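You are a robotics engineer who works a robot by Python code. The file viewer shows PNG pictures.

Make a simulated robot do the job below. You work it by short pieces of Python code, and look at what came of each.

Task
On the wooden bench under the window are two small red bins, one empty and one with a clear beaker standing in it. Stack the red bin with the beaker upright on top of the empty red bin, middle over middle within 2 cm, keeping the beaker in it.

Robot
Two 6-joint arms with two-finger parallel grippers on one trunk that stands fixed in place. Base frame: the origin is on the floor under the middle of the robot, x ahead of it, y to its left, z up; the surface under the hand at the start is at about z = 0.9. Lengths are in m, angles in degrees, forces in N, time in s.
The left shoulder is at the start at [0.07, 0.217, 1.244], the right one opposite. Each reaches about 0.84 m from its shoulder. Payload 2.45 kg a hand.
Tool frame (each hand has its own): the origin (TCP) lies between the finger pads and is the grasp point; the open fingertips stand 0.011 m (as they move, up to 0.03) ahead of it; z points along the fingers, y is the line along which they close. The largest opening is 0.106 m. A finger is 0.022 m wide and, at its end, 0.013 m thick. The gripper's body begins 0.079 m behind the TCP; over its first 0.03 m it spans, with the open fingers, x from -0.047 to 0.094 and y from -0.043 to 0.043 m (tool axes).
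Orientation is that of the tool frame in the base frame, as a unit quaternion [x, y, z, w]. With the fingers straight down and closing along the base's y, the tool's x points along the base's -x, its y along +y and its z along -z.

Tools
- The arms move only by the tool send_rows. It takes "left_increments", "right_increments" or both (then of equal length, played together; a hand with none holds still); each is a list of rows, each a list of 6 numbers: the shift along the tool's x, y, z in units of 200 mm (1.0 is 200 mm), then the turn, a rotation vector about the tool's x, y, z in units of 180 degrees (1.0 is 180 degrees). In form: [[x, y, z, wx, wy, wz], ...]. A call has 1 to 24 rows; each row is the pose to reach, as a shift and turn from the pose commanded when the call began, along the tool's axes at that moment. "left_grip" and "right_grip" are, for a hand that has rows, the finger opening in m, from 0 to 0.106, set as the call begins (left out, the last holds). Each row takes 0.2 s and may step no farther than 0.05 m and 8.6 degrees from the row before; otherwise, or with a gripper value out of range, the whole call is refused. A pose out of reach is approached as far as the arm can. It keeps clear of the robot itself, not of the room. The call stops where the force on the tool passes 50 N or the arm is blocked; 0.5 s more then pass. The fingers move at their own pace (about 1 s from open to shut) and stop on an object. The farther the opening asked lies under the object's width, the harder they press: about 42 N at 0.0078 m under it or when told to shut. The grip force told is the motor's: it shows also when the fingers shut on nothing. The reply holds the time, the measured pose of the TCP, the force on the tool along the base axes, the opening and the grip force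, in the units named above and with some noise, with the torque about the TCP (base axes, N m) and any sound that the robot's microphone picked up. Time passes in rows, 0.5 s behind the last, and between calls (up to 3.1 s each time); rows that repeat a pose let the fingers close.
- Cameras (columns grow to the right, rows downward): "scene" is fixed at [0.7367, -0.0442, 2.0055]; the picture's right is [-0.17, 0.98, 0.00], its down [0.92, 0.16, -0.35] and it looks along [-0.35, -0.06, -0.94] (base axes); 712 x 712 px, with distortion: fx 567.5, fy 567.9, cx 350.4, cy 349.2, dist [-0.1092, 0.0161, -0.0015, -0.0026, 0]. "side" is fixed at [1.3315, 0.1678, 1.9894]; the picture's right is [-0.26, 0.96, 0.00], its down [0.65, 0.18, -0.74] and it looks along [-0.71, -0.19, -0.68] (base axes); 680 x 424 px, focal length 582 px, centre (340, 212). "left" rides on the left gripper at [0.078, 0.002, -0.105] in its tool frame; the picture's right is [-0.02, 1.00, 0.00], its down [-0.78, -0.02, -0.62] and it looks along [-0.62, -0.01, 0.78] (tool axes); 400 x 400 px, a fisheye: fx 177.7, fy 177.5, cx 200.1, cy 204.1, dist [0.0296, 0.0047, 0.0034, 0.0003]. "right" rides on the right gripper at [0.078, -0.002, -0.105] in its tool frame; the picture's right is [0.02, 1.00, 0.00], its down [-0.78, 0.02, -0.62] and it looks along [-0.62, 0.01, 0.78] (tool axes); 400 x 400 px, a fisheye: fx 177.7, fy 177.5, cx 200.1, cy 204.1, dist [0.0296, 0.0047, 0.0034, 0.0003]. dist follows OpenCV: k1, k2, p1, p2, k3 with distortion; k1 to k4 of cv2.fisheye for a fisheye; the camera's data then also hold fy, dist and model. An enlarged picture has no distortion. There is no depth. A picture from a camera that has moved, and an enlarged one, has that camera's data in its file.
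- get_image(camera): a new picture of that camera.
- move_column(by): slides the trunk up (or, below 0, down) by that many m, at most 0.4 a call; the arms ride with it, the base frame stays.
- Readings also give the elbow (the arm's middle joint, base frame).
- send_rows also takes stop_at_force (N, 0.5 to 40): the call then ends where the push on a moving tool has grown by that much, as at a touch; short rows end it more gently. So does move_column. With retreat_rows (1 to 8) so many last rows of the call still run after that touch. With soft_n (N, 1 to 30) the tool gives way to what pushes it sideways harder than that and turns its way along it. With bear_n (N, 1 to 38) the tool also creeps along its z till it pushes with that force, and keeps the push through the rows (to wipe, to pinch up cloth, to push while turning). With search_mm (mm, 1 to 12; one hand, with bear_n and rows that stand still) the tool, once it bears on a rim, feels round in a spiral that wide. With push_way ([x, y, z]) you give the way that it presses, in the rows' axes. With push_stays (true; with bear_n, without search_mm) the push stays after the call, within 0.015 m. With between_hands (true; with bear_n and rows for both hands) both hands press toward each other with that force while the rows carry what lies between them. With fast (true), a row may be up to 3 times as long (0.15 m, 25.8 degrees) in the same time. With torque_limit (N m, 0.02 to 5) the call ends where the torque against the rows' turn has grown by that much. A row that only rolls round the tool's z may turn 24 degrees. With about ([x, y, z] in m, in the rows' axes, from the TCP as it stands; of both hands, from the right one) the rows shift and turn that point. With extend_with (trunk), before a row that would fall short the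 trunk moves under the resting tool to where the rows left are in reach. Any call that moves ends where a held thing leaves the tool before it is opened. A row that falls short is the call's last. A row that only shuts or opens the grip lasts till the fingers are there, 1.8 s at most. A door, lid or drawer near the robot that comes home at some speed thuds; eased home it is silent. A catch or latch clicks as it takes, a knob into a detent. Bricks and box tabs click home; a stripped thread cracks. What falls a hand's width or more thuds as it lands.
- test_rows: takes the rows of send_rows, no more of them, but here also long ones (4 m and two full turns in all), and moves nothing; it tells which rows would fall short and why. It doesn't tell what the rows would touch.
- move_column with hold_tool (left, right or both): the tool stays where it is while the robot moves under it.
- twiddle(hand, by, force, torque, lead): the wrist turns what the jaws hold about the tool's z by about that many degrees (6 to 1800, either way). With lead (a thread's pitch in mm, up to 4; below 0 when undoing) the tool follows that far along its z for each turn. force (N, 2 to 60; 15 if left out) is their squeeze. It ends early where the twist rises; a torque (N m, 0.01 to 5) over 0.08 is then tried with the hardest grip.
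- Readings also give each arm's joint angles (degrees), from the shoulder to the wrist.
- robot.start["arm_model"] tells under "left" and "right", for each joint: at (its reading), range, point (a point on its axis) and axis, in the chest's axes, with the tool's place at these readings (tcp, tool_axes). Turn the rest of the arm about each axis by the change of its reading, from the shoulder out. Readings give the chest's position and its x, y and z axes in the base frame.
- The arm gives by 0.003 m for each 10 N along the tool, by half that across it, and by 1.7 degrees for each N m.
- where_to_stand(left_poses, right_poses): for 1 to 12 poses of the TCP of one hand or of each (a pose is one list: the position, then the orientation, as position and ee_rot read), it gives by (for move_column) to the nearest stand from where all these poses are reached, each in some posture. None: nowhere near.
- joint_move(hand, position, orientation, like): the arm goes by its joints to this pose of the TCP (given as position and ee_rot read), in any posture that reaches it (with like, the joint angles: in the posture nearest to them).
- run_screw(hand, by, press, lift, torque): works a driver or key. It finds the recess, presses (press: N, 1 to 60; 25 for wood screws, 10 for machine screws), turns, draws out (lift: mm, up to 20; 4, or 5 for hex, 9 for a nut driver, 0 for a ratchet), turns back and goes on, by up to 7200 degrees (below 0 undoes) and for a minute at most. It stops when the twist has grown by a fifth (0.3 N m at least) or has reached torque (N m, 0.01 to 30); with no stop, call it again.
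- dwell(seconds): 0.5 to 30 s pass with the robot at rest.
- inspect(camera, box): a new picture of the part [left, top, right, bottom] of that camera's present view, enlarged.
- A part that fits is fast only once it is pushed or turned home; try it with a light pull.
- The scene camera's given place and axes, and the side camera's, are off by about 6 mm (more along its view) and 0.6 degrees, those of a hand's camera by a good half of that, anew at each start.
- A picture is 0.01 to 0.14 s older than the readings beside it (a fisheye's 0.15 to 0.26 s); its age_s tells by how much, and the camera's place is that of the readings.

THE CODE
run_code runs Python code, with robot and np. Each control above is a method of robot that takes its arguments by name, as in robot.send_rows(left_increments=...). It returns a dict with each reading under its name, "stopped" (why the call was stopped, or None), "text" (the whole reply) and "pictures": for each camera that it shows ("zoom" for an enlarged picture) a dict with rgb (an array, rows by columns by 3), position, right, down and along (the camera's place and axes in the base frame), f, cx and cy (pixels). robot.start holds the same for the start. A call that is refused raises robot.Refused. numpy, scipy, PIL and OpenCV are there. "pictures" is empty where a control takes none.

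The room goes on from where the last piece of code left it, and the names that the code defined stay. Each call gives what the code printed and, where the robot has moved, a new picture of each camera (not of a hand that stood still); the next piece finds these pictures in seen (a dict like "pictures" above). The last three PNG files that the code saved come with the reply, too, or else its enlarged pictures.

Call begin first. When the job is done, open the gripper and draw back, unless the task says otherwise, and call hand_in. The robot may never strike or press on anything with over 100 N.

Request:
begin()

```text
The code runs in /workdir/runs/start0.
clock: 0.0
left_position: [0.4023, 0.3363, 1.1313]
left_ee_rot: [0.0, 1.0, -0.001, 0.0]
left_ft_force: [0.0, 0.2, 0.3]
left_ft_torque: [0.0, -0.03, 0.02]
left_gripper_width: 0.1061
left_finger_force: 0.1
left_joint angles: [-2.2, 133.6, 0.0, 119.1, 128.9, -68.3, 22.3]
left_elbow: [0.1061, 0.4318, 1.4464]
right_position: [0.3483, -0.5212, 1.2665]
right_ee_rot: [0.0, 1.0, 0.0, -0.001]
right_ft_force: [0.0, 0.1, 0.2]
right_ft_torque: [-0.01, 0.0, -0.02]
right_gripper_width: 0.1061
right_finger_force: 0.1
right_joint angles: [26.2, 106.7, 0.0, 91.6, 107.5, -115.6, 1.7]
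right_elbow: [0.0594, -0.5037, 1.3343]
trunk travel left (down, up): [-0.716, 0.224]
chest position: [0.0005, -0.0011, 1.2479]
chest axes: [[1.0, 0.0, -0.0018], [0.0, 1.0, 0.0006], [0.0018, -0.0006, 1.0]]
at 0 s; pictures: scene, right, left, side
```

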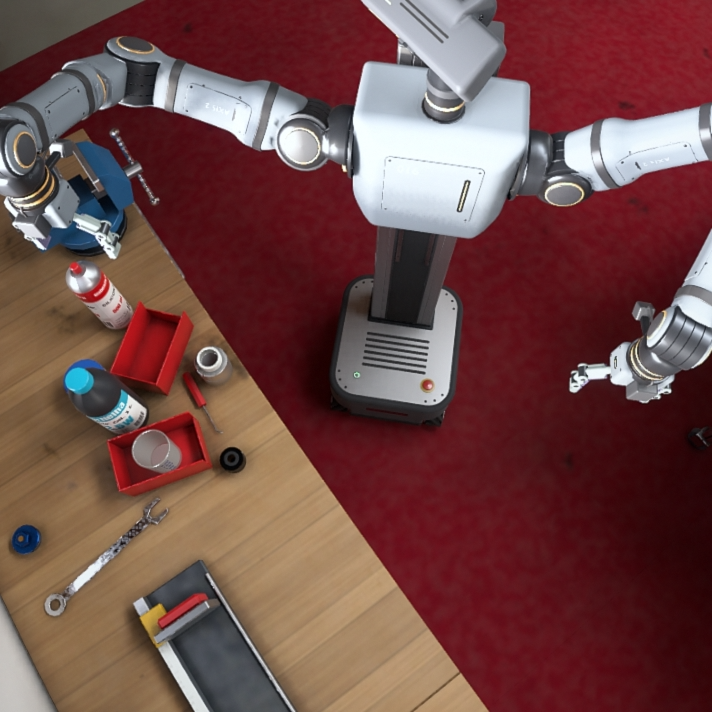

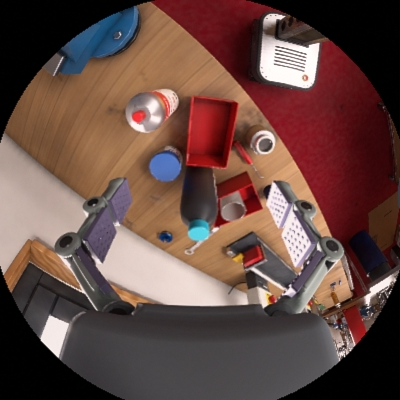

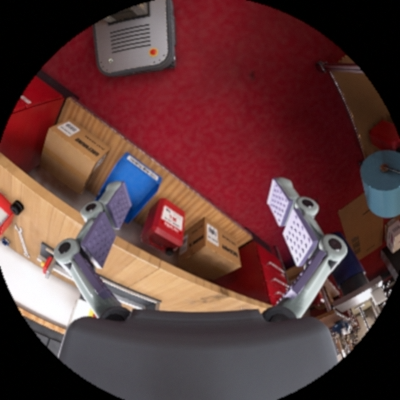

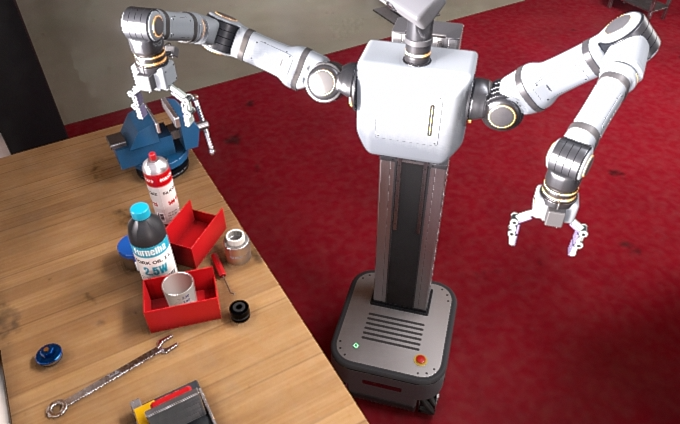

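```python
import cv2, json
from PIL import Image
print(robot.start.keys())
for k,v in robot.start['pictures'].items():
    print(k,{a:(b if a!='rgb' else b.shape) for a,b in v.items()})
print(robot.start['arm_model'])
r1=robot.inspect(camera='scene',box=[50,280,270,500])
r2=robot.inspect(camera='side',box=[110,180,270,340])
r3=robot.inspect(camera='right',box=[140,80,300,240])
for r in (r1,r2,r3):
    print({a:(b if a!='rgb' else b.shape) for a,b in r['pictures']['zoom'].items()})
```

```text
dict_keys(['stopped', 'text', 'clock', 'left_position', 'left_ee_rot', 'left_ft_force', 'left_ft_torque', 'left_gripper_width', 'left_finger_force', 'left_joint angles', 'left_elbow', 'right_position', 'right_ee_rot', 'right_ft_force', 'right_ft_torque', 'right_gripper_width', 'right_finger_force', 'right_joint angles', 'right_elbow', 'trunk travel left (down, up)', 'chest position', 'chest axes', 'pictures', 'arm_model'])
scene {'position': array([ 0.7367, -0.0442,  2.0055]), 'right': array([-0.1738,  0.9848,  0.    ]), 'down': array([ 0.9211,  0.1626, -0.3537]), 'along': array([-0.3484, -0.0615, -0.9353]), 'f': 567.5, 'cx': 350.4, 'cy': 349.2, 'fy': 567.9, 'dist': array([-0.1092,  0.0161, -0.0015, -0.0026,  0.    ]), 'model': 'radial', 'age_s': 0.066, 'rgb': (712, 712, 3)}
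right {'position': array([ 0.2701, -0.5233,  1.3711]), 'right': array([-2.230e-02,  9.998e-01,  3.000e-04]), 'down': array([0.7837, 0.0172, 0.6208]), 'along': array([ 0.6207,  0.0141, -0.7839]), 'f': 177.7, 'cx': 200.1, 'cy': 204.1, 'fy': 177.5, 'dist': array([0.0296, 0.0047, 0.0034, 0.0003]), 'model': 'fisheye', 'age_s': 0.244, 'rgb': (400, 400, 3)}
left {'position': array([0.3244, 0.3373, 1.2371]), 'right': array([2.160e-02, 9.998e-01, 4.000e-04]), 'down': array([ 0.7837, -0.0172,  0.6209]), 'along': array([ 0.6208, -0.0131, -0.7839]), 'f': 177.7, 'cx': 200.1, 'cy': 204.1, 'fy': 177.5, 'dist': array([0.0296, 0.0047, 0.0034, 0.0003]), 'model': 'fisheye', 'age_s': 0.208, 'rgb': (400, 400, 3)}
side {'position': array([1.3315, 0.1678, 1.9894]), 'right': array([-0.2635,  0.9647,  0.    ]), 'down': array([ 0.6523,  0.1782, -0.7367]), 'along': array([-0.7107, -0.1941, -0.6762]), 'f': 582.5, 'cx': 340.0, 'cy': 212.0, 'age_s': 0.071, 'rgb': (424, 680, 3)}
{'left': {'at': [-2.19, 133.62, 0.0, 119.14, 128.87, -68.27, 22.29], 'range': [[-66.0, 170.0], [-23.0, 147.0], [0.0, 0.0], [2.0, 144.0], [-164.0, 164.0], [-115.0, 55.0], [-172.0, 172.0]], 'point': [[0.0677, 0.1484, -0.0035], [0.0677, 0.2174, -0.0036], [0.07, 0.2821, 0.058], [0.1048, 0.433, 0.2004], [0.2086, 0.4153, 0.1798], [0.3972, 0.3379, 0.0992], [0.3974, 0.3379, 0.0442]], 'axis': [[0.0, -1.0, 0.0006], [0.9993, 0.0, -0.0364], [0.0, 0.0, 0.0], [-0.0264, 0.6895, -0.7238], [-0.8606, 0.3527, 0.3674], [-0.3794, -0.9252, -0.0004], [-0.0029, 0.0007, 1.0]], 'slides': [False, False, False, False, False, False, False], 'tcp': [0.3979, 0.3378, -0.1177], 'tool_axes': [[-1.0, 0.0002, -0.0029], [0.0002, 1.0, -0.0007], [0.0029, -0.0007, -1.0]]}, 'right': {'at': [26.16, 106.74, 0.0, 91.63, 107.49, -115.63, 1.72], 'range': [[-66.0, 170.0],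 [-23.0, 147.0], [0.0, 0.0], [2.0, 144.0], [-164.0, 164.0], [-115.0, 55.0], [-172.0, 172.0]], 'point': [[0.0677, -0.1469, -0.0033], [0.0677, -0.2159, -0.0033], [0.0563, -0.3014, 0.0198], [0.0563, -0.5009, 0.0868], [0.1461, -0.5264, 0.1397], [0.3435, -0.5203, 0.2351], [0.3436, -0.5204, 0.1801]], 'axis': [[0.0, -1.0, 0.0006], [-0.8967, -0.0003, -0.4426], [0.0, 0.0, 0.0], [-0.4238, 0.2885, 0.8586], [0.9, 0.0275, 0.435], [0.0301, -0.9995, 0.0008], [0.0027, -0.0007, -1.0]], 'slides': [False, False, False, False, False, False, False], 'tcp': [0.344, -0.5205, 0.0181], 'tool_axes': [[-1.0, -0.0001, -0.0027], [-0.0001, 1.0, -0.0007], [0.0027, -0.0007, -1.0]]}}
{'position': array([ 0.7367, -0.0442,  2.0055]), 'right': array([-0.1738,  0.9848,  0.    ]), 'down': array([ 0.9211,  0.1626, -0.3537]), 'along': array([-0.3484, -0.0615, -0.9353]), 'f': 1750.3, 'cx': 960.2, 'cy': 223.6, 'age_s': 0.066, 'rgb': (712, 712, 3)}
{'position': array([1.3315, 0.1678, 1.9894]), 'right': array([-0.2635,  0.9647,  0.    ]), 'down': array([ 0.6523,  0.1782, -0.7367]), 'along': array([-0.7107, -0.1941, -0.6762]), 'f': 1543.5, 'cx': 737.5, 'cy': 84.8, 'age_s': 0.071, 'rgb': (424, 680, 3)}
{'position': array([ 0.2701, -0.5233,  1.3711]), 'right': array([-2.230e-02,  9.998e-01,  3.000e-04]), 'down': array([0.7837, 0.0172, 0.6208]), 'along': array([ 0.6207,  0.0141, -0.7839]), 'f': 343.8, 'cx': 142.7, 'cy': 320.7, 'age_s': 0.244, 'rgb': (400, 400, 3)}
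at 0 s; pictures: 002_zoom.png, 003_zoom.png, 004_zoom.png
```

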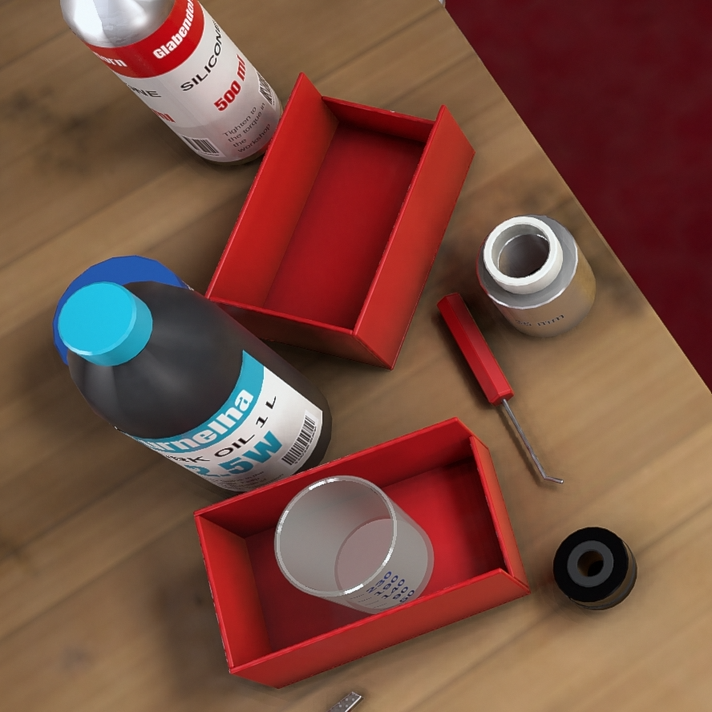

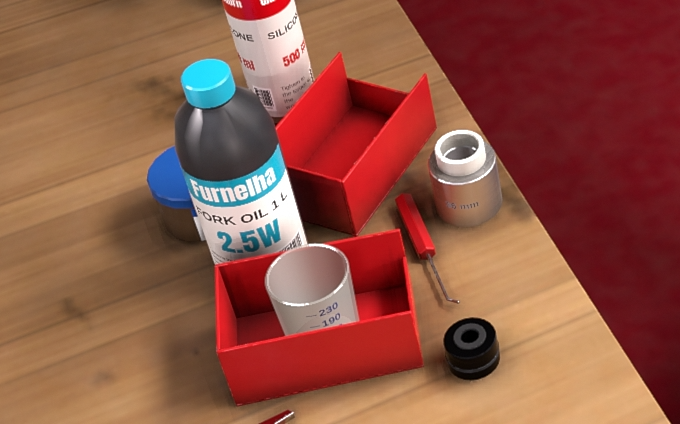

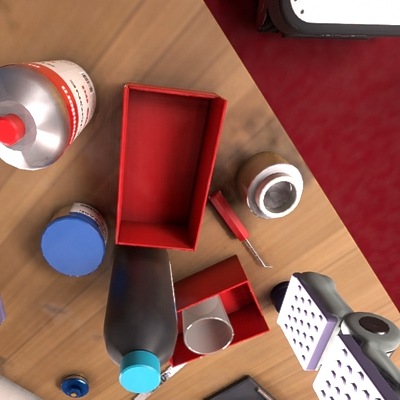

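```python
Z={}
Z['sA']=robot.inspect(camera='scene',box=[95,385,225,515])['pictures']['zoom']
Z['sB']=robot.inspect(camera='scene',box=[90,285,210,405])['pictures']['zoom']
Z['dAB']=robot.inspect(camera='side',box=[130,195,250,335])['pictures']['zoom']
Z0={'s':r1['pictures']['zoom'],'d':r2['pictures']['zoom'],'r':r3['pictures']['zoom']}
for k,v in Z.items(): print(k,{a:(b if a!='rgb' else b.shape) for a,b in v.items()})
```

```text
sA {'position': array([ 0.7367, -0.0442,  2.0055]), 'right': array([-0.1738,  0.9848,  0.    ]), 'down': array([ 0.9211,  0.1626, -0.3537]), 'along': array([-0.3484, -0.0615, -0.9353]), 'f': 2949.5, 'cx': 1366.4, 'cy': -182.5, 'age_s': 0.066, 'rgb': (712, 712, 3)}
sB {'position': array([ 0.7367, -0.0442,  2.0055]), 'right': array([-0.1738,  0.9848,  0.    ]), 'down': array([ 0.9211,  0.1626, -0.3537]), 'along': array([-0.3484, -0.0615, -0.9353]), 'f': 3236.7, 'cx': 1516.7, 'cy': 379.1, 'age_s': 0.066, 'rgb': (712, 712, 3)}
dAB {'position': array([1.3315, 0.1678, 1.9894]), 'right': array([-0.2635,  0.9647,  0.    ]), 'down': array([ 0.6523,  0.1782, -0.7367]), 'along': array([-0.7107, -0.1941, -0.6762]), 'f': 1764.0, 'cx': 794.3, 'cy': 51.5, 'age_s': 0.071, 'rgb': (424, 680, 3)}
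at 0 s; pictures: 005_zoom.png, 006_zoom.png, 007_zoom.png
```

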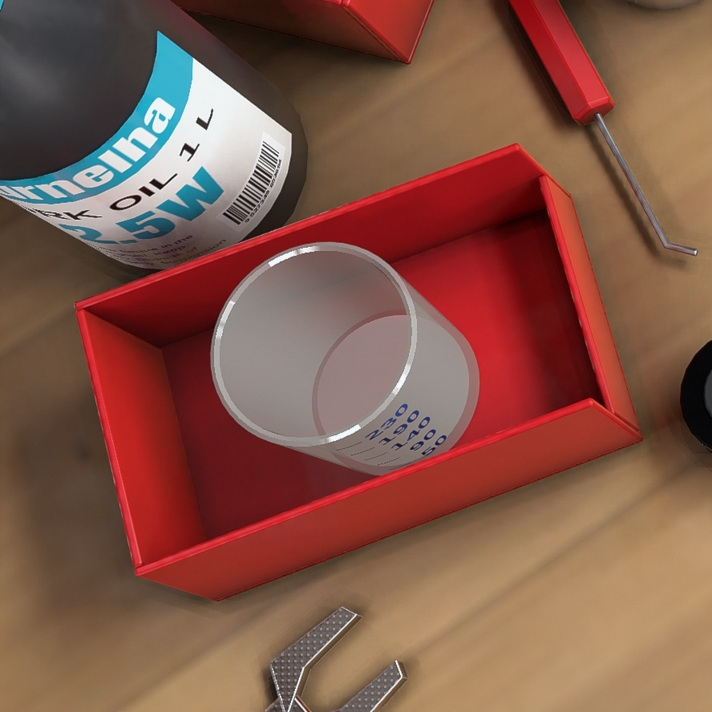

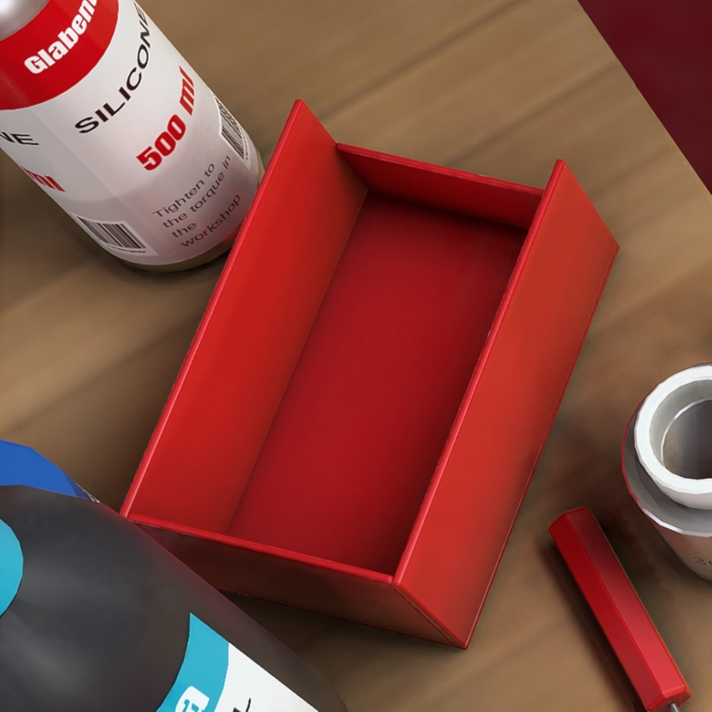

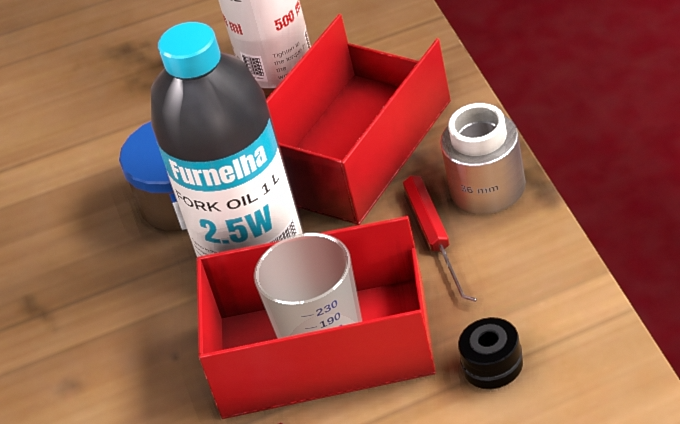

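```python
from scipy.spatial.transform import Rotation as Rot
np.set_printoptions(precision=4,suppress=True,linewidth=150)
def ray(c,u,v):
    if c.get('model')=='fisheye':
        K=np.array([[c['f'],0,c['cx']],[0,c['fy'],c['cy']],[0,0,1]])
        x,y=(u-c['cx'])/c['f'],(v-c['cy'])/c['fy']
        td=np.hypot(x,y); t=td; k=c['dist']
        for _ in range(30):
            t=td/(1+k[0]*t**2+k[1]*t**4+k[2]*t**6+k[3]*t**8)
        s=np.sin(t)/max(td,1e-9)
        d=x*s*c['right']+y*s*c['down']+np.cos(t)*c['along']
    elif c.get('model')=='radial':
        K=np.array([[c['f'],0,c['cx']],[0,c['fy'],c['cy']],[0,0,1]])
        x,y=cv2.undistortPoints(np.array([[[u,v]]],float),K,np.array(c['dist']))[0,0]
        d=x*c['right']+y*c['down']+c['along']
    else:
        d=(u-c['cx'])/c['f']*c['right']+(v-c['cy'])/c['f']*c['down']+c['along']
    return np.array(c['position']),d/np.linalg.norm(d)
def proj(c,P):
    P=np.atleast_2d(np.array(P,float))-c['position']
    X=P@c['right'];Y=P@c['down'];Zc=P@c['along']
    if c.get('model')=='fisheye':
        r=np.hypot(X,Y);t=np.arctan2(r,Zc);k=c['dist']
        td=t*(1+k[0]*t**2+k[1]*t**4+k[2]*t**6+k[3]*t**8)
        return np.c_[c['cx']+c['f']*td*X/r,c['cy']+c['fy']*td*Y/r]
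    if c.get('model')=='radial':
        K=np.array([[c['f'],0,c['cx']],[0,c['fy'],c['cy']],[0,0,1]])
        return cv2.projectPoints(np.c_[X,Y,Zc],np.zeros(3),np.zeros(3),K,np.array(c['dist']))[0][:,0]
    return np.c_[c['cx']+c['f']*X/Zc,c['cy']+c['f']*Y/Zc]
def tri(*obs):
    A=np.zeros((3,3));b=np.zeros(3);rs=[]
    for c,u,v in obs:
        o,d=ray(c,u,v);M=np.eye(3)-np.outer(d,d);A+=M;b+=M@o;rs.append((o,M))
    p=np.linalg.solve(A,b)
    return p,[round(float(np.linalg.norm(M@(p-o))),4) for o,M in rs]
def onz(c,u,v,z):
    o,d=ray(c,u,v);return o+d*(z-o[2])/d[2]
sA,sB,dAB=Z['sA'],Z['sB'],Z['dAB'];rz=Z0['r']
print('A far-left top',tri((sA,76,305),(dAB,196,258)))
print('A near-left top',tri((sA,136,573),(dAB,200,357)))
print('A far-right top',tri((sA,518,144),(dAB,407,216),(rz,237,255)))
print('A near-right top',tri((sA,591,399),(dAB,423,307)))
print('A near-right bot',tri((sA,642,440),(dAB,434,373)))
print('A near-left bot',tri((sA,219,600),(dAB,221,418)))
print('B front-left top',tri((sB,298,100),(dAB,339,14),(rz,125,84)))
print('B front-right top',tri((sB,562,160),(dAB,439,38),(rz,226,100)))
print('B back-right top',tri((sB,397,587),(dAB,344,163),(rz,195,250)))
print('B back-left top',tri((sB,121,515),(rz,116,244)))
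print('B back-right bot',tri((sB,466,648),(dAB,358,224)))
print('B front-right bot',tri((sB,619,246),(dAB,450,101)))
print('beaker top',tri((sA,314,344),(dAB,303,268),(rz,208,335)))
print('bottle cap',tri((Z0['s'],98,319),(dAB,187,41),(rz,140,378)))
print('blue lid',tri((Z0['s'],120,318),(rz,73,246)))
```

```text
A far-left top (array([ 0.6095, -0.5106,  0.9791]), [0.0135, 0.0135])
A near-left top (array([ 0.6931, -0.4604,  0.9801]), [0.0137, 0.0137])
A far-right top (array([ 0.5044, -0.3896,  0.9363]), [0.0213, 0.0118, 0.0104])
A near-right top (array([ 0.6095, -0.3254,  0.9789]), [0.0134, 0.0134])
A near-right bot (array([ 0.6118, -0.3259,  0.9023]), [0.0123, 0.0123])
A near-left bot (array([ 0.6944, -0.4593,  0.9084]), [0.0125, 0.0125])
B front-left top (array([ 0.3052, -0.5452,  0.9544]), [0.0201, 0.0124, 0.0084])
B front-right top (array([ 0.3154, -0.4432,  0.9604]), [0.0192, 0.0121, 0.0082])
B back-right top (array([ 0.4792, -0.454 ,  0.9631]), [0.0178, 0.0123, 0.0058])
B back-left top (array([ 0.4748, -0.5614,  0.9617]), [0.0097, 0.0097])
B back-right bot (array([ 0.4872, -0.4505,  0.9023]), [0.0139, 0.0139])
B front-right bot (array([ 0.326 , -0.4406,  0.8951]), [0.015, 0.015])
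beaker top (array([ 0.6048, -0.4215,  0.9853]), [0.016, 0.0118, 0.0044])
bottle cap (array([ 0.5368, -0.5206,  1.132 ]), [0.0153, 0.0139, 0.0018])
blue lid (array([ 0.492 , -0.6237,  0.9344]), [0.0098, 0.0098])
at 0 s; pictures: none, as the robot has not moved
```

```python
ST={'last':robot.start}
def pose(h='right'):
    r=ST['last'];return np.array(r[h+'_position']),Rot.from_quat(r[h+'_ee_rot'])
def Rdown(yaw,tilt=0,roll=0):
    # tool x points along base angle yaw, z down; then tilt about tool y, roll about tool x
    a=np.radians(yaw);x=np.array([np.cos(a),np.sin(a),0]);z=np.array([0,0,-1.]);y=np.cross(z,x)
    return Rot.from_matrix(np.c_[x,y,z])*Rot.from_euler('y',tilt,degrees=True)*Rot.from_euler('x',roll,degrees=True)
def mkrows(p,R,h='right',step=0.03,ang=7,ease=False,frm=None):
    p0,R0=pose(h) if frm is None else frm
    d=R0.inv().apply(np.array(p)-p0);w=(R0.inv()*R).as_rotvec()
    n=max(1,np.linalg.norm(d)/step,np.degrees(np.linalg.norm(w))/ang)
    if ease:
        n=int(np.ceil(n*1.57));s=0.5-0.5*np.cos(np.pi*np.arange(1,n+1)/n)
    else:
        n=int(np.ceil(n));s=np.arange(1,n+1)/n
    return [list(map(float,np.r_[d*k/0.2,w*k/np.pi])) for k in s]
def show(r,h='right'):
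    R=Rot.from_quat(r[h+'_ee_rot']).as_matrix()
    print('t',r['clock'],'stop',r['stopped'],'p',r[h+'_position'],'yaw %.1f'%np.degrees(np.arctan2(R[1,0],R[0,0])),'z',R[:,2],'F',r[h+'_ft_force'],'T',r[h+'_ft_torque'],'w',r[h+'_gripper_width'],'gf',r[h+'_finger_force'],'q',r[h+'_joint angles'],'el',r[h+'_elbow'])
    for l in r['text'].split('\n'):
        if any(k in l.lower() for k in('sound','short','thud','click','heard','micro')):print('  !',l)
def go(p,R,h='right',grip=None,step=0.03,ang=7,ease=False,**kw):
    for it in range(6):
        rows=mkrows(p,R,h,step,ang,ease)
        more=len(rows)>24
        a={h+'_increments':rows[:24]}
        if grip is not None:a[h+'_grip']=grip
        r=robot.send_rows(**a,**kw);ST['last']=r;show(r,h)
        if r['stopped'] or not more:break
    return r
def test(ps,h='right'):
    p0,R0=pose(h);rows=[]
    for p,R in ps:
        rows.append(list(map(float,np.r_[R0.inv().apply(np.array(p)-p0)/0.2,(R0.inv()*R).as_rotvec()/np.pi])))
    r=robot.test_rows(**{h+'_increments':rows});print(r['text'])
test([([0.40,-0.45,1.25],Rdown(135)),([0.45,-0.40,1.25],Rdown(85)),([0.57,-0.35,1.22],Rdown(32)),([0.57,-0.35,1.05],Rdown(32)),([0.57,-0.35,0.94],Rdown(32)),([0.57,-0.35,1.05],Rdown(32)),([0.40,-0.35,1.06],Rdown(85)),([0.31,-0.495,1.06],Rdown(85)),([0.31,-0.495,1.01],Rdown(85))])
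print(robot.where_to_stand(right_poses=[[0.57,-0.35,0.94]+list(Rdown(32).as_quat()),[0.31,-0.495,1.01]+list(Rdown(85).as_quat())])['text'])
robot.inspect(camera='side',box=[490,150,610,270])
```

```text
right hand would fall short: row 3, 4, 5, 6, 7, 8, 9 (row 3: joint 2 at its end (1 is at the shoulder); short by 0.122 m and 48.0 degrees; the last pose is in reach with the trunk moved by -0.35 m; with extend_with the robot looks for a place from which the rows are in reach)
by: None
at 0 s; pictures: scene, side, 010_zoom.png
```

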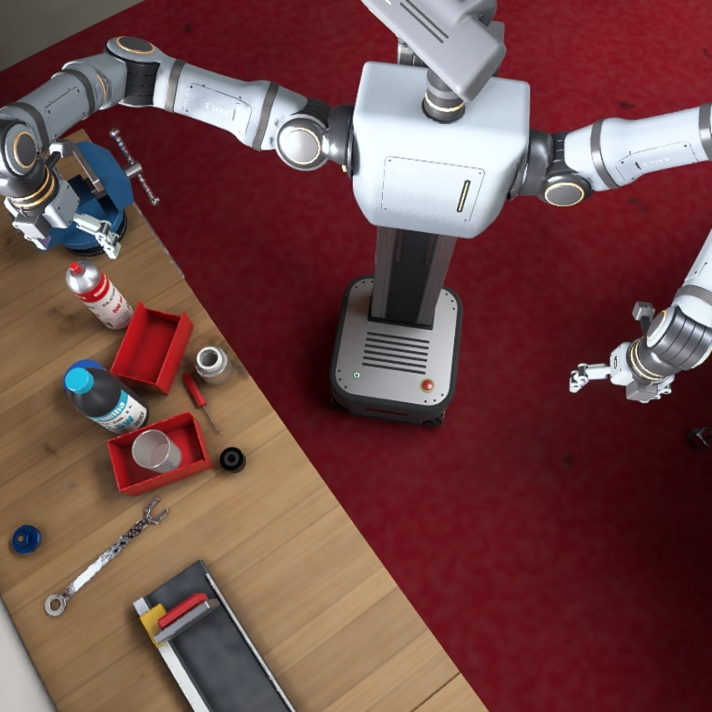

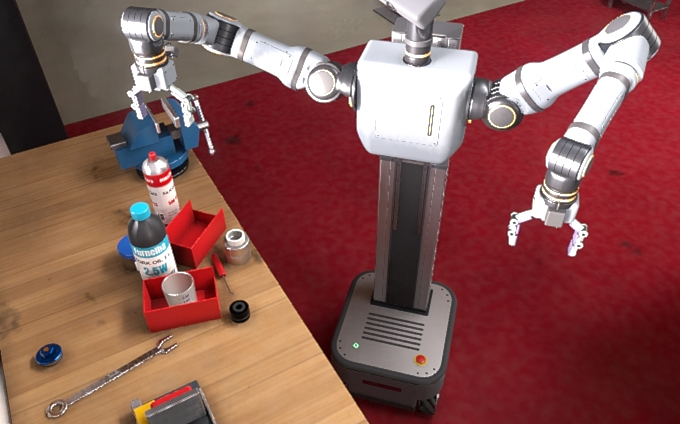

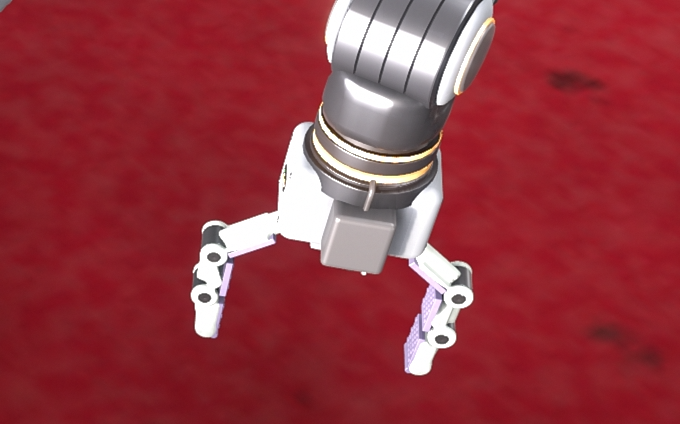

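```python
from scipy.optimize import least_squares
AM=robot.start['arm_model']
def fk(q,h='right',cz=None,full=False):
    m=AM[h];r=ST['last']
    C=np.array(r['chest axes']).T;cp=np.array(r['chest position'],float).copy()
    if cz is not None:cp[2]=cz
    R=np.eye(3);t=np.zeros(3);pts=[]
    for i in range(7):
        a=np.array(m['axis'][i]);p=np.array(m['point'][i]);pts.append(cp+C@(R@p+t))
        if np.linalg.norm(a)<.5:continue
        Ri=Rot.from_rotvec(a/np.linalg.norm(a)*np.radians(q[i]-m['at'][i])).as_matrix()
        t=t+R@(p-Ri@p);R=R@Ri
    P=cp+C@(R@np.array(m['tcp'])+t);RR=C@R@np.array(m['tool_axes']).T
    if full:return P,RR,np.array(pts)
    return P,RR
print(fk(robot.start['right_joint angles']))
idx=[0,1,3,4,5,6]
def ik(p,R,q0,h='right',cz=None,lim=True):
    rg=np.array(AM[h]['range'])[idx];Rm=R.as_matrix()
    def f(x):
        q=np.zeros(7);q[idx]=x;P,RR=fk(q,h,cz)
        return np.r_[P-p,0.3*Rot.from_matrix(RR@Rm.T).as_rotvec()]
    x0=np.clip(np.array(q0,float)[idx],rg[:,0]+.01,rg[:,1]-.01)
    s=least_squares(f,x0,bounds=(rg[:,0],rg[:,1]) if lim else (-np.inf,np.inf),x_scale=50,max_nfev=60)
    q=np.zeros(7);q[idx]=s.x
    return q,np.linalg.norm(s.fun)
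def allik(p,R,h='right',cz=None,n=14):
    rg=np.array(AM[h]['range']);out=[];rng=np.random.default_rng(0)
    for k in range(n):
        q,e=ik(np.array(p),R,rng.uniform(rg[:,0],rg[:,1]),h,cz)
        if e<1e-3 and not any(np.abs(q-o).max()<2 for o in out):out.append(q)
    return out
import time;t0=time.time()
for cz in (1.10,1.248,1.35,1.45):
    for nm,p,y in (('pick',[0.57,-0.35,0.94],32),('place',[0.31,-0.495,1.01],85),('pick2',[0.57,-0.35,0.94],212),('place2',[0.31,-0.495,1.01],265)):
        print(cz,nm,[np.round(q).tolist() for q in allik(p,Rdown(y),cz=cz)])
print(time.time()-t0)
```

```text
(array([ 0.3447, -0.5216,  1.2651]), array([[-1.    , -0.0004,  0.0023],
       [-0.0004,  1.    ,  0.0009],
       [-0.0023,  0.0009, -1.    ]]))
1.1 pick []
1.1 place []
1.1 pick2 []
1.1 place2 []
1.248 pick []
1.248 place []
1.248 pick2 []
1.248 place2 []
1.35 pick [[34.0, 17.0, 0.0, 66.0, 14.0, -101.0, 141.0]]
1.35 place []
1.35 pick2 [[34.0, 17.0, 0.0, 66.0, 14.0, -101.0, -39.0]]
1.35 place2 []
1.45 pick [[36.0, 14.0, 0.0, 46.0, 12.0, -82.0, 138.0]]
1.45 place []
1.45 pick2 [[36.0, 14.0, 0.0, 46.0, 12.0, -82.0, -42.0]]
1.45 place2 []
40.111066579818726
at 0 s; pictures: none, as the robot has not moved
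```

```python
def rod(a,t):
    c,s=np.cos(t),np.sin(t);x,y,z=a
    K=np.array([[0,-z,y],[z,0,-x],[-y,x,0]])
    return np.eye(3)+s*K+(1-c)*(K@K)
MM={}
for h in AM:
    m=AM[h];ax=np.array(m['axis'],float);n=np.linalg.norm(ax,axis=1);n[n<.5]=1
    MM[h]=(ax/n[:,None],np.array(m['point']),np.array(m['at']),np.array(m['tcp']),np.array(m['tool_axes']).T,np.array(m['range']))
def fkj(q,h,cz):
    ax,pt,at,tcp,TA,rg=MM[h];R=np.eye(3);t=np.array([0.003,0,cz]);A=[];Pn=[]
    for i in idx:
        A.append(R@ax[i]);Pn.append(R@pt[i]+t)
        Ri=rod(ax[i],np.radians(q[i]-at[i]));t=t+R@(pt[i]-Ri@pt[i]);R=R@Ri
    P=R@tcp+t;A=np.array(A);Pn=np.array(Pn)
    J=np.r_[np.cross(A,P-Pn).T,0.3*A.T]
    return P,R@TA,J,Pn
def ik2(p,R,q0,cz,h='right',it=60):
    q=np.array(q0,float);Rm=R.as_matrix();rg=MM[h][5]
    for k in range(it):
        P,RR,J,_=fkj(q,h,cz)
        e=np.r_[p-P,0.3*cv2.Rodrigues(Rm@RR.T)[0][:,0]]
        if np.linalg.norm(e)<2e-4:break
        dq=J.T@np.linalg.solve(J@J.T+1e-4*np.eye(6),e);m=np.abs(dq).max()
        if m>.4:dq*=.4/m
        q[idx]+=np.degrees(dq);q=np.clip(q,rg[:,0],rg[:,1])
    return q,np.linalg.norm(e)
def sol(p,R,cz,seeds=([30,30,0,70,20,-90,100],[30,30,0,70,20,-90,-60],[20,110,0,90,110,-100,0])):
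    out=[]
    for s in seeds:
        q,e=ik2(np.array(p),R,s,cz)
        if e<1e-3 and not any(np.abs(q-o).max()<3 for o in out):out.append(q)
    return [np.round(q).astype(int).tolist() for q in out]
t0=time.time()
for cz in (1.30,1.36,1.42,1.47):
    for tl in (0,-15,-25):
        print(cz,tl,'pick',sol([0.57,-0.35,0.94],Rdown(32,tl),cz),'lift',sol([0.57,-0.35,1.04],Rdown(32,tl),cz),'over',sol([0.31,-0.495,1.04],Rdown(85,tl),cz),'place',sol([0.31,-0.495,1.01],Rdown(85,tl),cz))
    print(cz,'outer pick',sol([0.61,-0.418,0.96],Rdown(122),cz),'place',sol([0.394,-0.5,1.035],Rdown(175),cz),'over',sol([0.394,-0.5,1.07],Rdown(175),cz))
print(Rdown(85,-20).as_matrix()[:,2],time.time()-t0)
```

```text
1.3 0 pick [[35, 18, 0, 72, 16, -108, 142]] lift [] over [] place []
1.3 -15 pick [[45, 12, 0, 56, -2, -113, 138]] lift [] over [] place []
1.3 -25 pick [[54, 9, 0, 39, -12, -112, 138]] lift [] over [] place []
1.3 outer pick [[50, 22, 0, 49, 15, -101, 43]] place [] over []
1.36 0 pick [[33, 17, 0, 65, 14, -99, 141]] lift [[38, 19, 0, 76, 17, -114, 143]] over [] place []
1.36 -15 pick [[45, 11, 0, 46, -2, -103, 139]] lift [] over [] place []
1.36 -25 pick [[63, 8, 0, 11, -12, -94, 142]] lift [] over [] place []
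1.36 outer pick [[49, 21, 0, 40, 13, -91, 42]] place [] over []
1.42 0 pick [[33, 15, 0, 54, 13, -89, 139]] lift [[34, 18, 0, 70, 15, -105, 142]] over [] place []
1.42 -15 pick [[50, 10, 0, 26, -3, -88, 140]] lift [[45, 12, 0, 53, -2, -110, 138]] over [] place []
1.42 -25 pick [] lift [[55, 8, 0, 34, -11, -108, 138]] over [] place []
1.42 outer pick [[60, 19, 0, 11, 10, -72, 38]] place [[-14, 74, 0, 96, 72, -78, 10], [-40, 106, 0, 96, 102, -48, 12]] over []
1.47 0 pick [[37, 14, 0, 40, 11, -78, 137]] lift [[33, 17, 0, 64, 14, -98, 141]] over [] place []
1.47 -15 pick [] lift [[45, 11, 0, 44, -2, -101, 139]] over [] place [[-39, 80, 0, 108, 52, -64, 124], [-52, 100, 0, 108, 60, -49, 136]]
1.47 -25 pick [] lift [] over [[-36, 78, 0, 114, 42, -77, 130]] place [[-29, 60, 0, 110, 30, -83, 118], [-64, 120, 0, 110, 55, -46, 161]]
1.47 outer pick [] place [[-9, 60, 0, 90, 60, -81, 5]] over [[-12, 69, 0, 94, 68, -80, 9]]
[-0.0298 -0.3407 -0.9397] 6.947704792022705
at 0 s; pictures: none, as the robot has not moved
```

```python
VW={}
def zoomat(cam,P,half,full=None):
    c=full if full is not None else robot.get_image(camera=cam)['pictures'][cam]
    u,v=proj(c,P)[0];H,W=c['rgb'].shape[:2]
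    hx=half*W/H
    box=[int(max(0,u-hx)),int(max(0,v-half)),int(min(W,u+hx)),int(min(H,v+half))]
    return robot.inspect(camera=cam,box=box)['pictures']['zoom']
def save(name,ims,scale=2):
    a=[cv2.resize(i['rgb'] if isinstance(i,dict) else i,None,fx=scale,fy=scale,interpolation=cv2.INTER_CUBIC) for i in ims]
    H=max(x.shape[0] for x in a)
    Image.fromarray(np.hstack([np.pad(x,((0,H-x.shape[0]),(0,0),(0,0))) for x in a])).save(name)
cA=np.array([0.61,-0.418,0.95]);cB=np.array([0.394,-0.50,0.95])
def view(k,hA=45,hB=55):
    r=robot.get_image(camera='right');f=r['pictures']['right']
    VW[k]=dict(full=f,A=zoomat('right',cA,hA,f),B=zoomat('right',cB,hB,f),p=np.array(ST['last']['right_position']),q=np.array(ST['last']['right_ee_rot']))
    save('v%s.png'%k,[VW[k]['A'],VW[k]['B']])
view(0)
go([0.40,-0.47,1.24],Rdown(135),ease=True)
view(1)
```

```text
t 3.4 stop None p [0.4001, -0.4696, 1.24] yaw 135.0 z [ 0.0029 -0.0034 -1.    ] F [-0.1, 0.0, 0.3] T [0.02, -0.02, 0.04] w 0.1061 gf 0.1 q [8.7, 122.2, 0.0, 95.2, 122.6, -95.6, 49.5] el [0.0741, -0.4696, 1.4073]
at 3 s; pictures: scene, right, side, v0.png, v1.png
```

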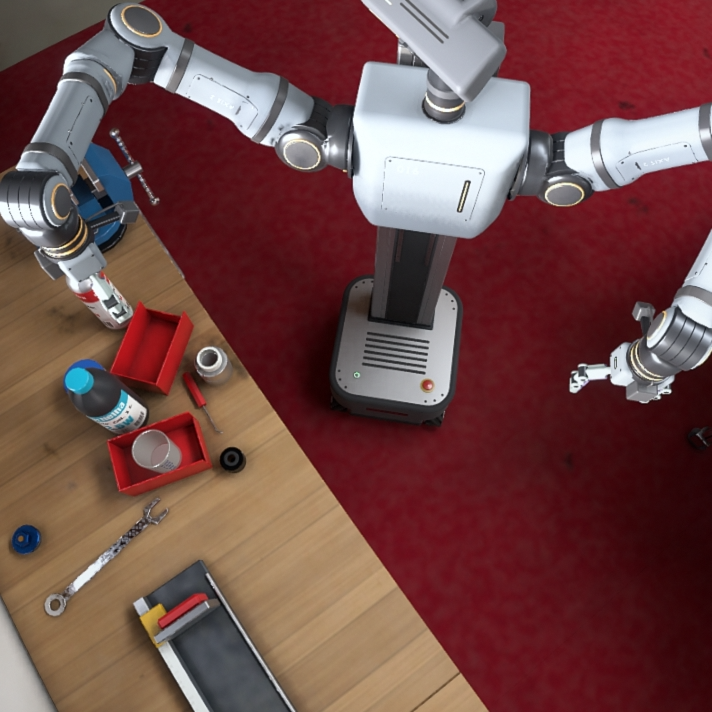

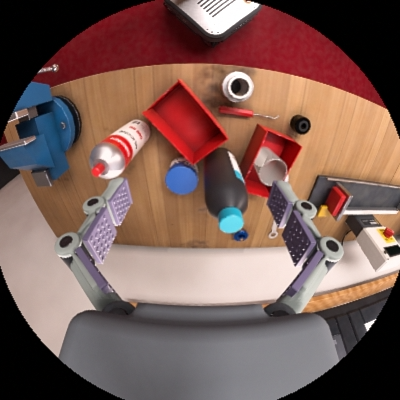

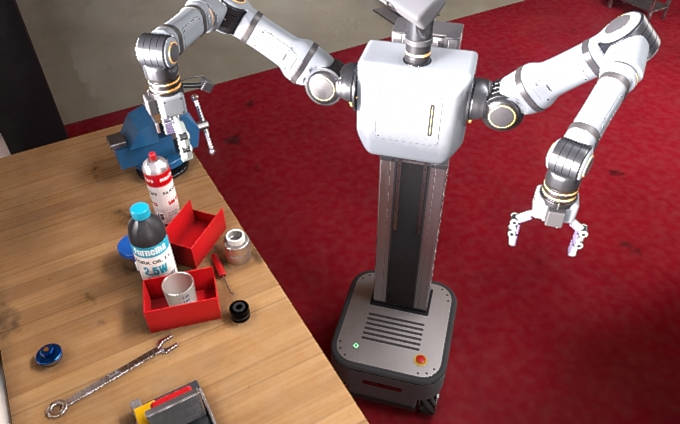

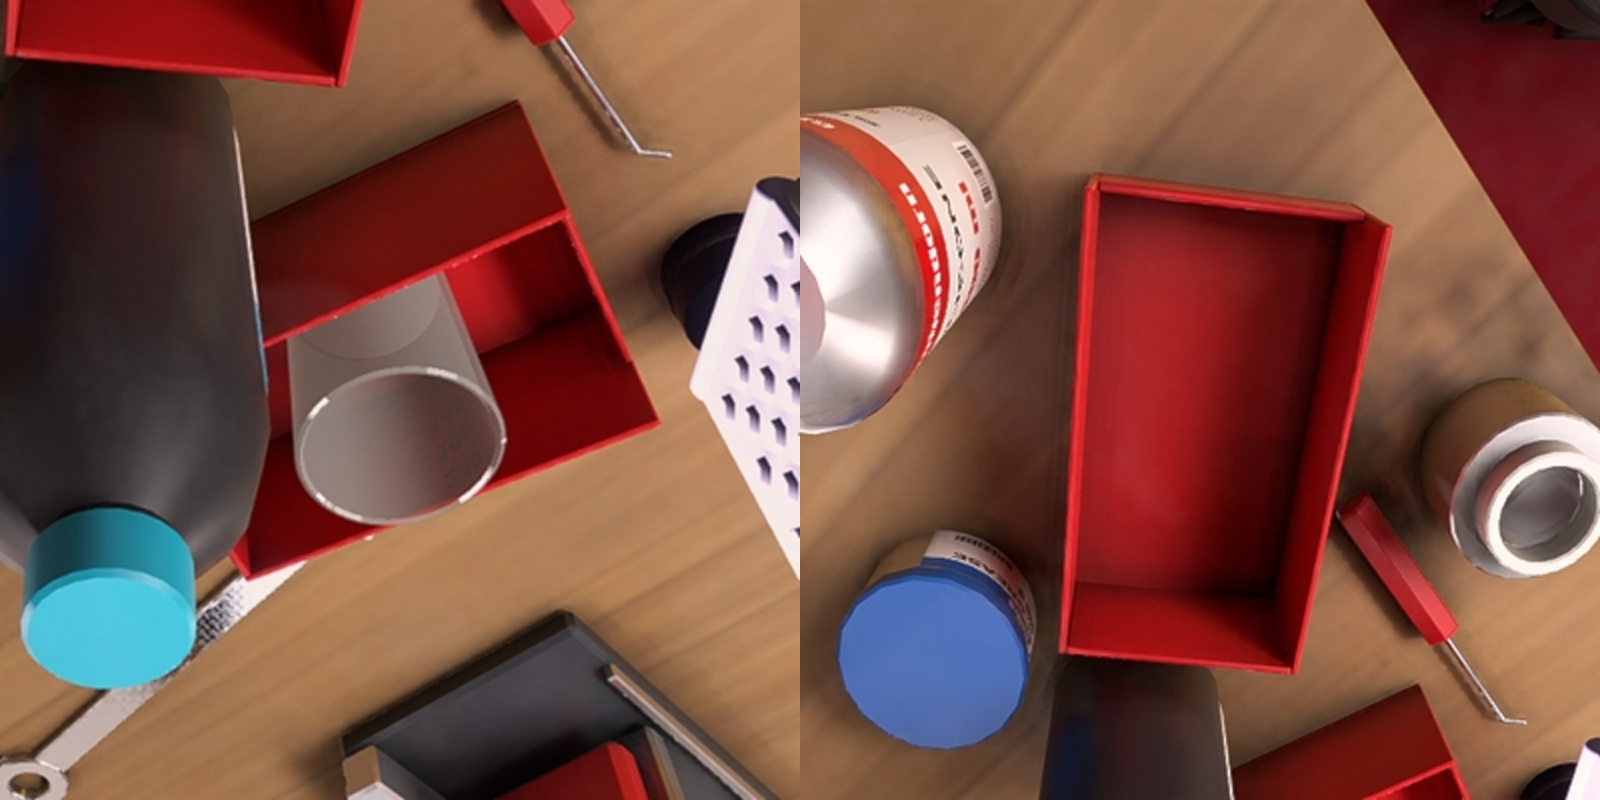

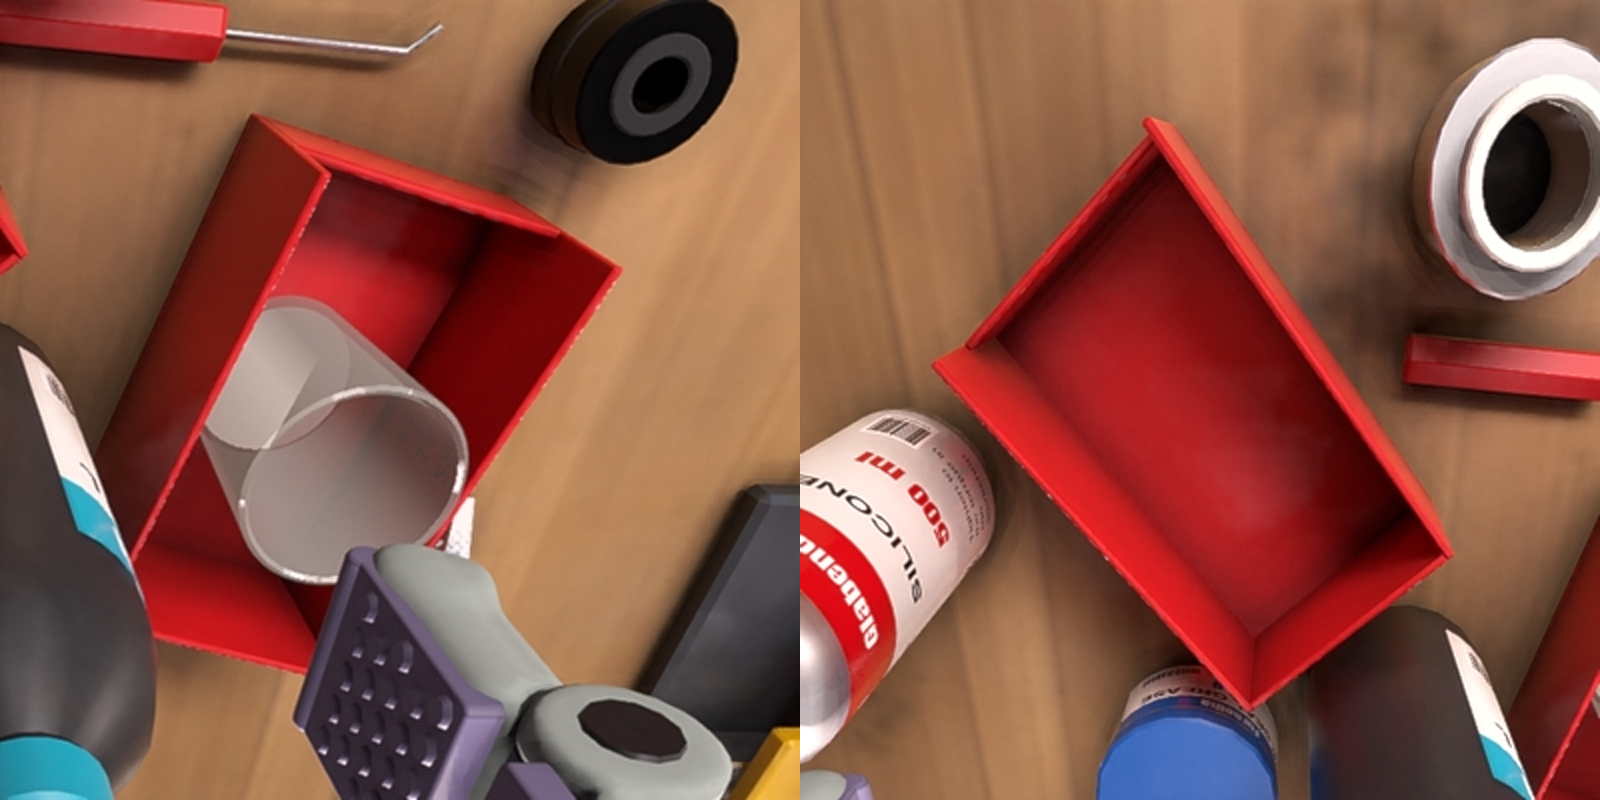

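```python
f0,f1=VW[0]['full'],VW[1]['full'];S0=robot.start['pictures']['scene'];D0=robot.start['pictures']['side']
print('can tip',tri((f0,138,117),(f1,96,172),(S0,74,267),(D0,152,154)))
print('cap',tri((f0,197.5,231),(f1,231,222.5),(S0,78,380),(D0,140,209)))
for cz in (1.448,1.47):
  for p in ([0.57,-0.40,1.25],[0.60,-0.42,1.25],[0.50,-0.45,1.25],[0.55,-0.40,1.2],[0.60,-0.40,1.1]):
    for tl,ro in ((0,0),(0,20),(0,-20),(-15,0),(-15,20),(-15,-20)):
        s=sol(p,Rdown(122,tl,ro),cz,seeds=([30,30,0,70,20,-90,40],))
        if s:print(cz,p,tl,ro,Rdown(122,tl,ro).as_matrix()[:,2],s)
```

```text
can tip (array([ 0.3175, -0.6185,  1.1045]), [0.0032, 0.0092, 0.0192, 0.0158])
cap (array([ 0.5344, -0.5232,  1.1265]), [0.0012, 0.0023, 0.015, 0.0149])
1.448 [0.57, -0.4, 1.25] 0 -20 [ 0.29    0.1812 -0.9397] [[38, 41, 0, 87, 51, -109, 61]]
1.448 [0.57, -0.4, 1.25] -15 -20 [ 0.4189 -0.025  -0.9077] [[31, 41, 0, 100, 41, -103, 61]]
1.448 [0.6, -0.42, 1.25] 0 -20 [ 0.29    0.1812 -0.9397] [[45, 37, 0, 76, 44, -108, 54]]
1.448 [0.6, -0.42, 1.25] -15 -20 [ 0.4189 -0.025  -0.9077] [[37, 37, 0, 90, 36, -102, 55]]
1.448 [0.5, -0.45, 1.25] 0 -20 [ 0.29    0.1812 -0.9397] [[17, 70, 0, 97, 81, -91, 66]]
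1.448 [0.55, -0.4, 1.2] 0 -20 [ 0.29    0.1812 -0.9397] [[27, 45, 0, 92, 56, -101, 63]]
1.448 [0.55, -0.4, 1.2] -15 -20 [ 0.4189 -0.025  -0.9077] [[19, 46, 0, 104, 44, -95, 65]]
1.448 [0.6, -0.4, 1.1] 0 0 [ 0.  0. -1.] [[45, 22, 0, 56, 15, -103, 46]]
1.448 [0.6, -0.4, 1.1] 0 -20 [ 0.29    0.1812 -0.9397] [[31, 32, 0, 72, 41, -90, 50]]
1.448 [0.6, -0.4, 1.1] -15 0 [ 0.1372 -0.2195 -0.9659] [[35, 19, 0, 73, 4, -99, 49]]
1.448 [0.6, -0.4, 1.1] -15 20 [-0.1612 -0.3875 -0.9077] [[50, 11, 0, 47, -18, -104, 49]]
1.448 [0.6, -0.4, 1.1] -15 -20 [ 0.4189 -0.025  -0.9077] [[22, 30, 0, 85, 29, -84, 53]]
1.47 [0.57, -0.4, 1.25] 0 -20 [ 0.29    0.1812 -0.9397] [[35, 41, 0, 87, 51, -106, 61]]
1.47 [0.57, -0.4, 1.25] -15 -20 [ 0.4189 -0.025  -0.9077] [[28, 41, 0, 100, 40, -100, 61]]
1.47 [0.6, -0.42, 1.25] 0 -20 [ 0.29    0.1812 -0.9397] [[42, 37, 0, 76, 45, -105, 53]]
1.47 [0.6, -0.42, 1.25] -15 0 [ 0.1372 -0.2195 -0.9659] [[47, 23, 0, 77, 6, -114, 45]]
1.47 [0.6, -0.42, 1.25] -15 -20 [ 0.4189 -0.025  -0.9077] [[34, 37, 0, 90, 36, -99, 55]]
1.47 [0.5, -0.45, 1.25] 0 -20 [ 0.29    0.1812 -0.9397] [[13, 70, 0, 97, 80, -87, 65]]
1.47 [0.55, -0.4, 1.2] 0 -20 [ 0.29    0.1812 -0.9397] [[24, 44, 0, 91, 55, -98, 62]]
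1.47 [0.55, -0.4, 1.2] -15 0 [ 0.1372 -0.2195 -0.9659] [[32, 26, 0, 92, 12, -115, 52]]
1.47 [0.55, -0.4, 1.2] -15 -20 [ 0.4189 -0.025  -0.9077] [[17, 45, 0, 103, 43, -92, 64]]
1.47 [0.6, -0.4, 1.1] 0 0 [ 0.  0. -1.] [[44, 21, 0, 54, 15, -100, 46]]
1.47 [0.6, -0.4, 1.1] 0 -20 [ 0.29    0.1812 -0.9397] [[30, 31, 0, 70, 40, -87, 49]]
1.47 [0.6, -0.4, 1.1] -15 0 [ 0.1372 -0.2195 -0.9659] [[34, 18, 0, 70, 4, -96, 49]]
1.47 [0.6, -0.4, 1.1] -15 20 [-0.1612 -0.3875 -0.9077] [[50, 10, 0, 44, -18, -100, 50]]
1.47 [0.6, -0.4, 1.1] -15 -20 [ 0.4189 -0.025  -0.9077] [[21, 29, 0, 83, 28, -81, 52]]
at 3 s; pictures: none, as the robot has not moved
```

```python
r=robot.move_column(by=0.2);ST['last']=r;show(r);print(r['chest position'],r['trunk travel left (down, up)'])
r=robot.joint_move(hand='right',position=[0.57,-0.40,1.26],orientation=list(map(float,Rdown(122,-8,-20).as_quat())),like=[35,41,0,93,46,-106,61]);ST['last']=r;show(r);print(r['text'])
view(2,55,55)
```

```text
t 6.3 stop None p [0.399, -0.4699, 1.4384] yaw 135.0 z [ 0.0018 -0.0008 -1.    ] F [0.8, -0.7, -0.5] T [0.01, -0.02, 0.01] w 0.1061 gf 0.0 q [8.9, 121.9, 0.0, 95.4, 122.3, -95.7, 49.6] el [0.0755, -0.4665, 1.6025]
[0.0025, -0.001, 1.447] [-0.916, 0.024]
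t 9.2 stop None p [0.5703, -0.4003, 1.2598] yaw 122.0 z [ 0.3582  0.0682 -0.9311] F [0.4, 0.5, 0.3] T [0.01, 0.03, -0.01] w 0.1061 gf 0.0 q [34.6, 41.4, 0.0, 94.9, 46.4, -106.8, 61.9] el [0.2203, -0.4117, 1.2751]
clock: 9.2
left_position: [0.4013, 0.3366, 1.3326]
left_ee_rot: [0.0, 1.0, 0.0, -0.001]
left_ft_force: [0.2, 0.3, 0.2]
left_ft_torque: [0.02, 0.02, 0.0]
left_gripper_width: 0.1061
left_finger_force: 0.0
left_joint angles: [-1.9, 133.4, 0.0, 119.4, 128.6, -68.5, 22.6]
left_elbow: [0.1027, 0.4358, 1.6462]
right_position: [0.5703, -0.4003, 1.2598]
right_ee_rot: [0.466, 0.865, 0.117, 0.144]
right_ft_force: [0.4, 0.5, 0.3]
right_ft_torque: [0.01, 0.03, -0.01]
right_gripper_width: 0.1061
right_finger_force: 0.0
right_joint angles: [34.6, 41.4, 0.0, 94.9, 46.4, -106.8, 61.9]
right_elbow: [0.2203, -0.4117, 1.2751]
trunk travel left (down, up): [-0.916, 0.024]
chest position: [0.0042, -0.0001, 1.4483]
chest axes: [[1.0, 0.0, -0.0028], [0.0, 1.0, 0.0], [0.0028, 0.0, 1.0]]
at 9 s; pictures: scene, right, left, side, v2.png
```

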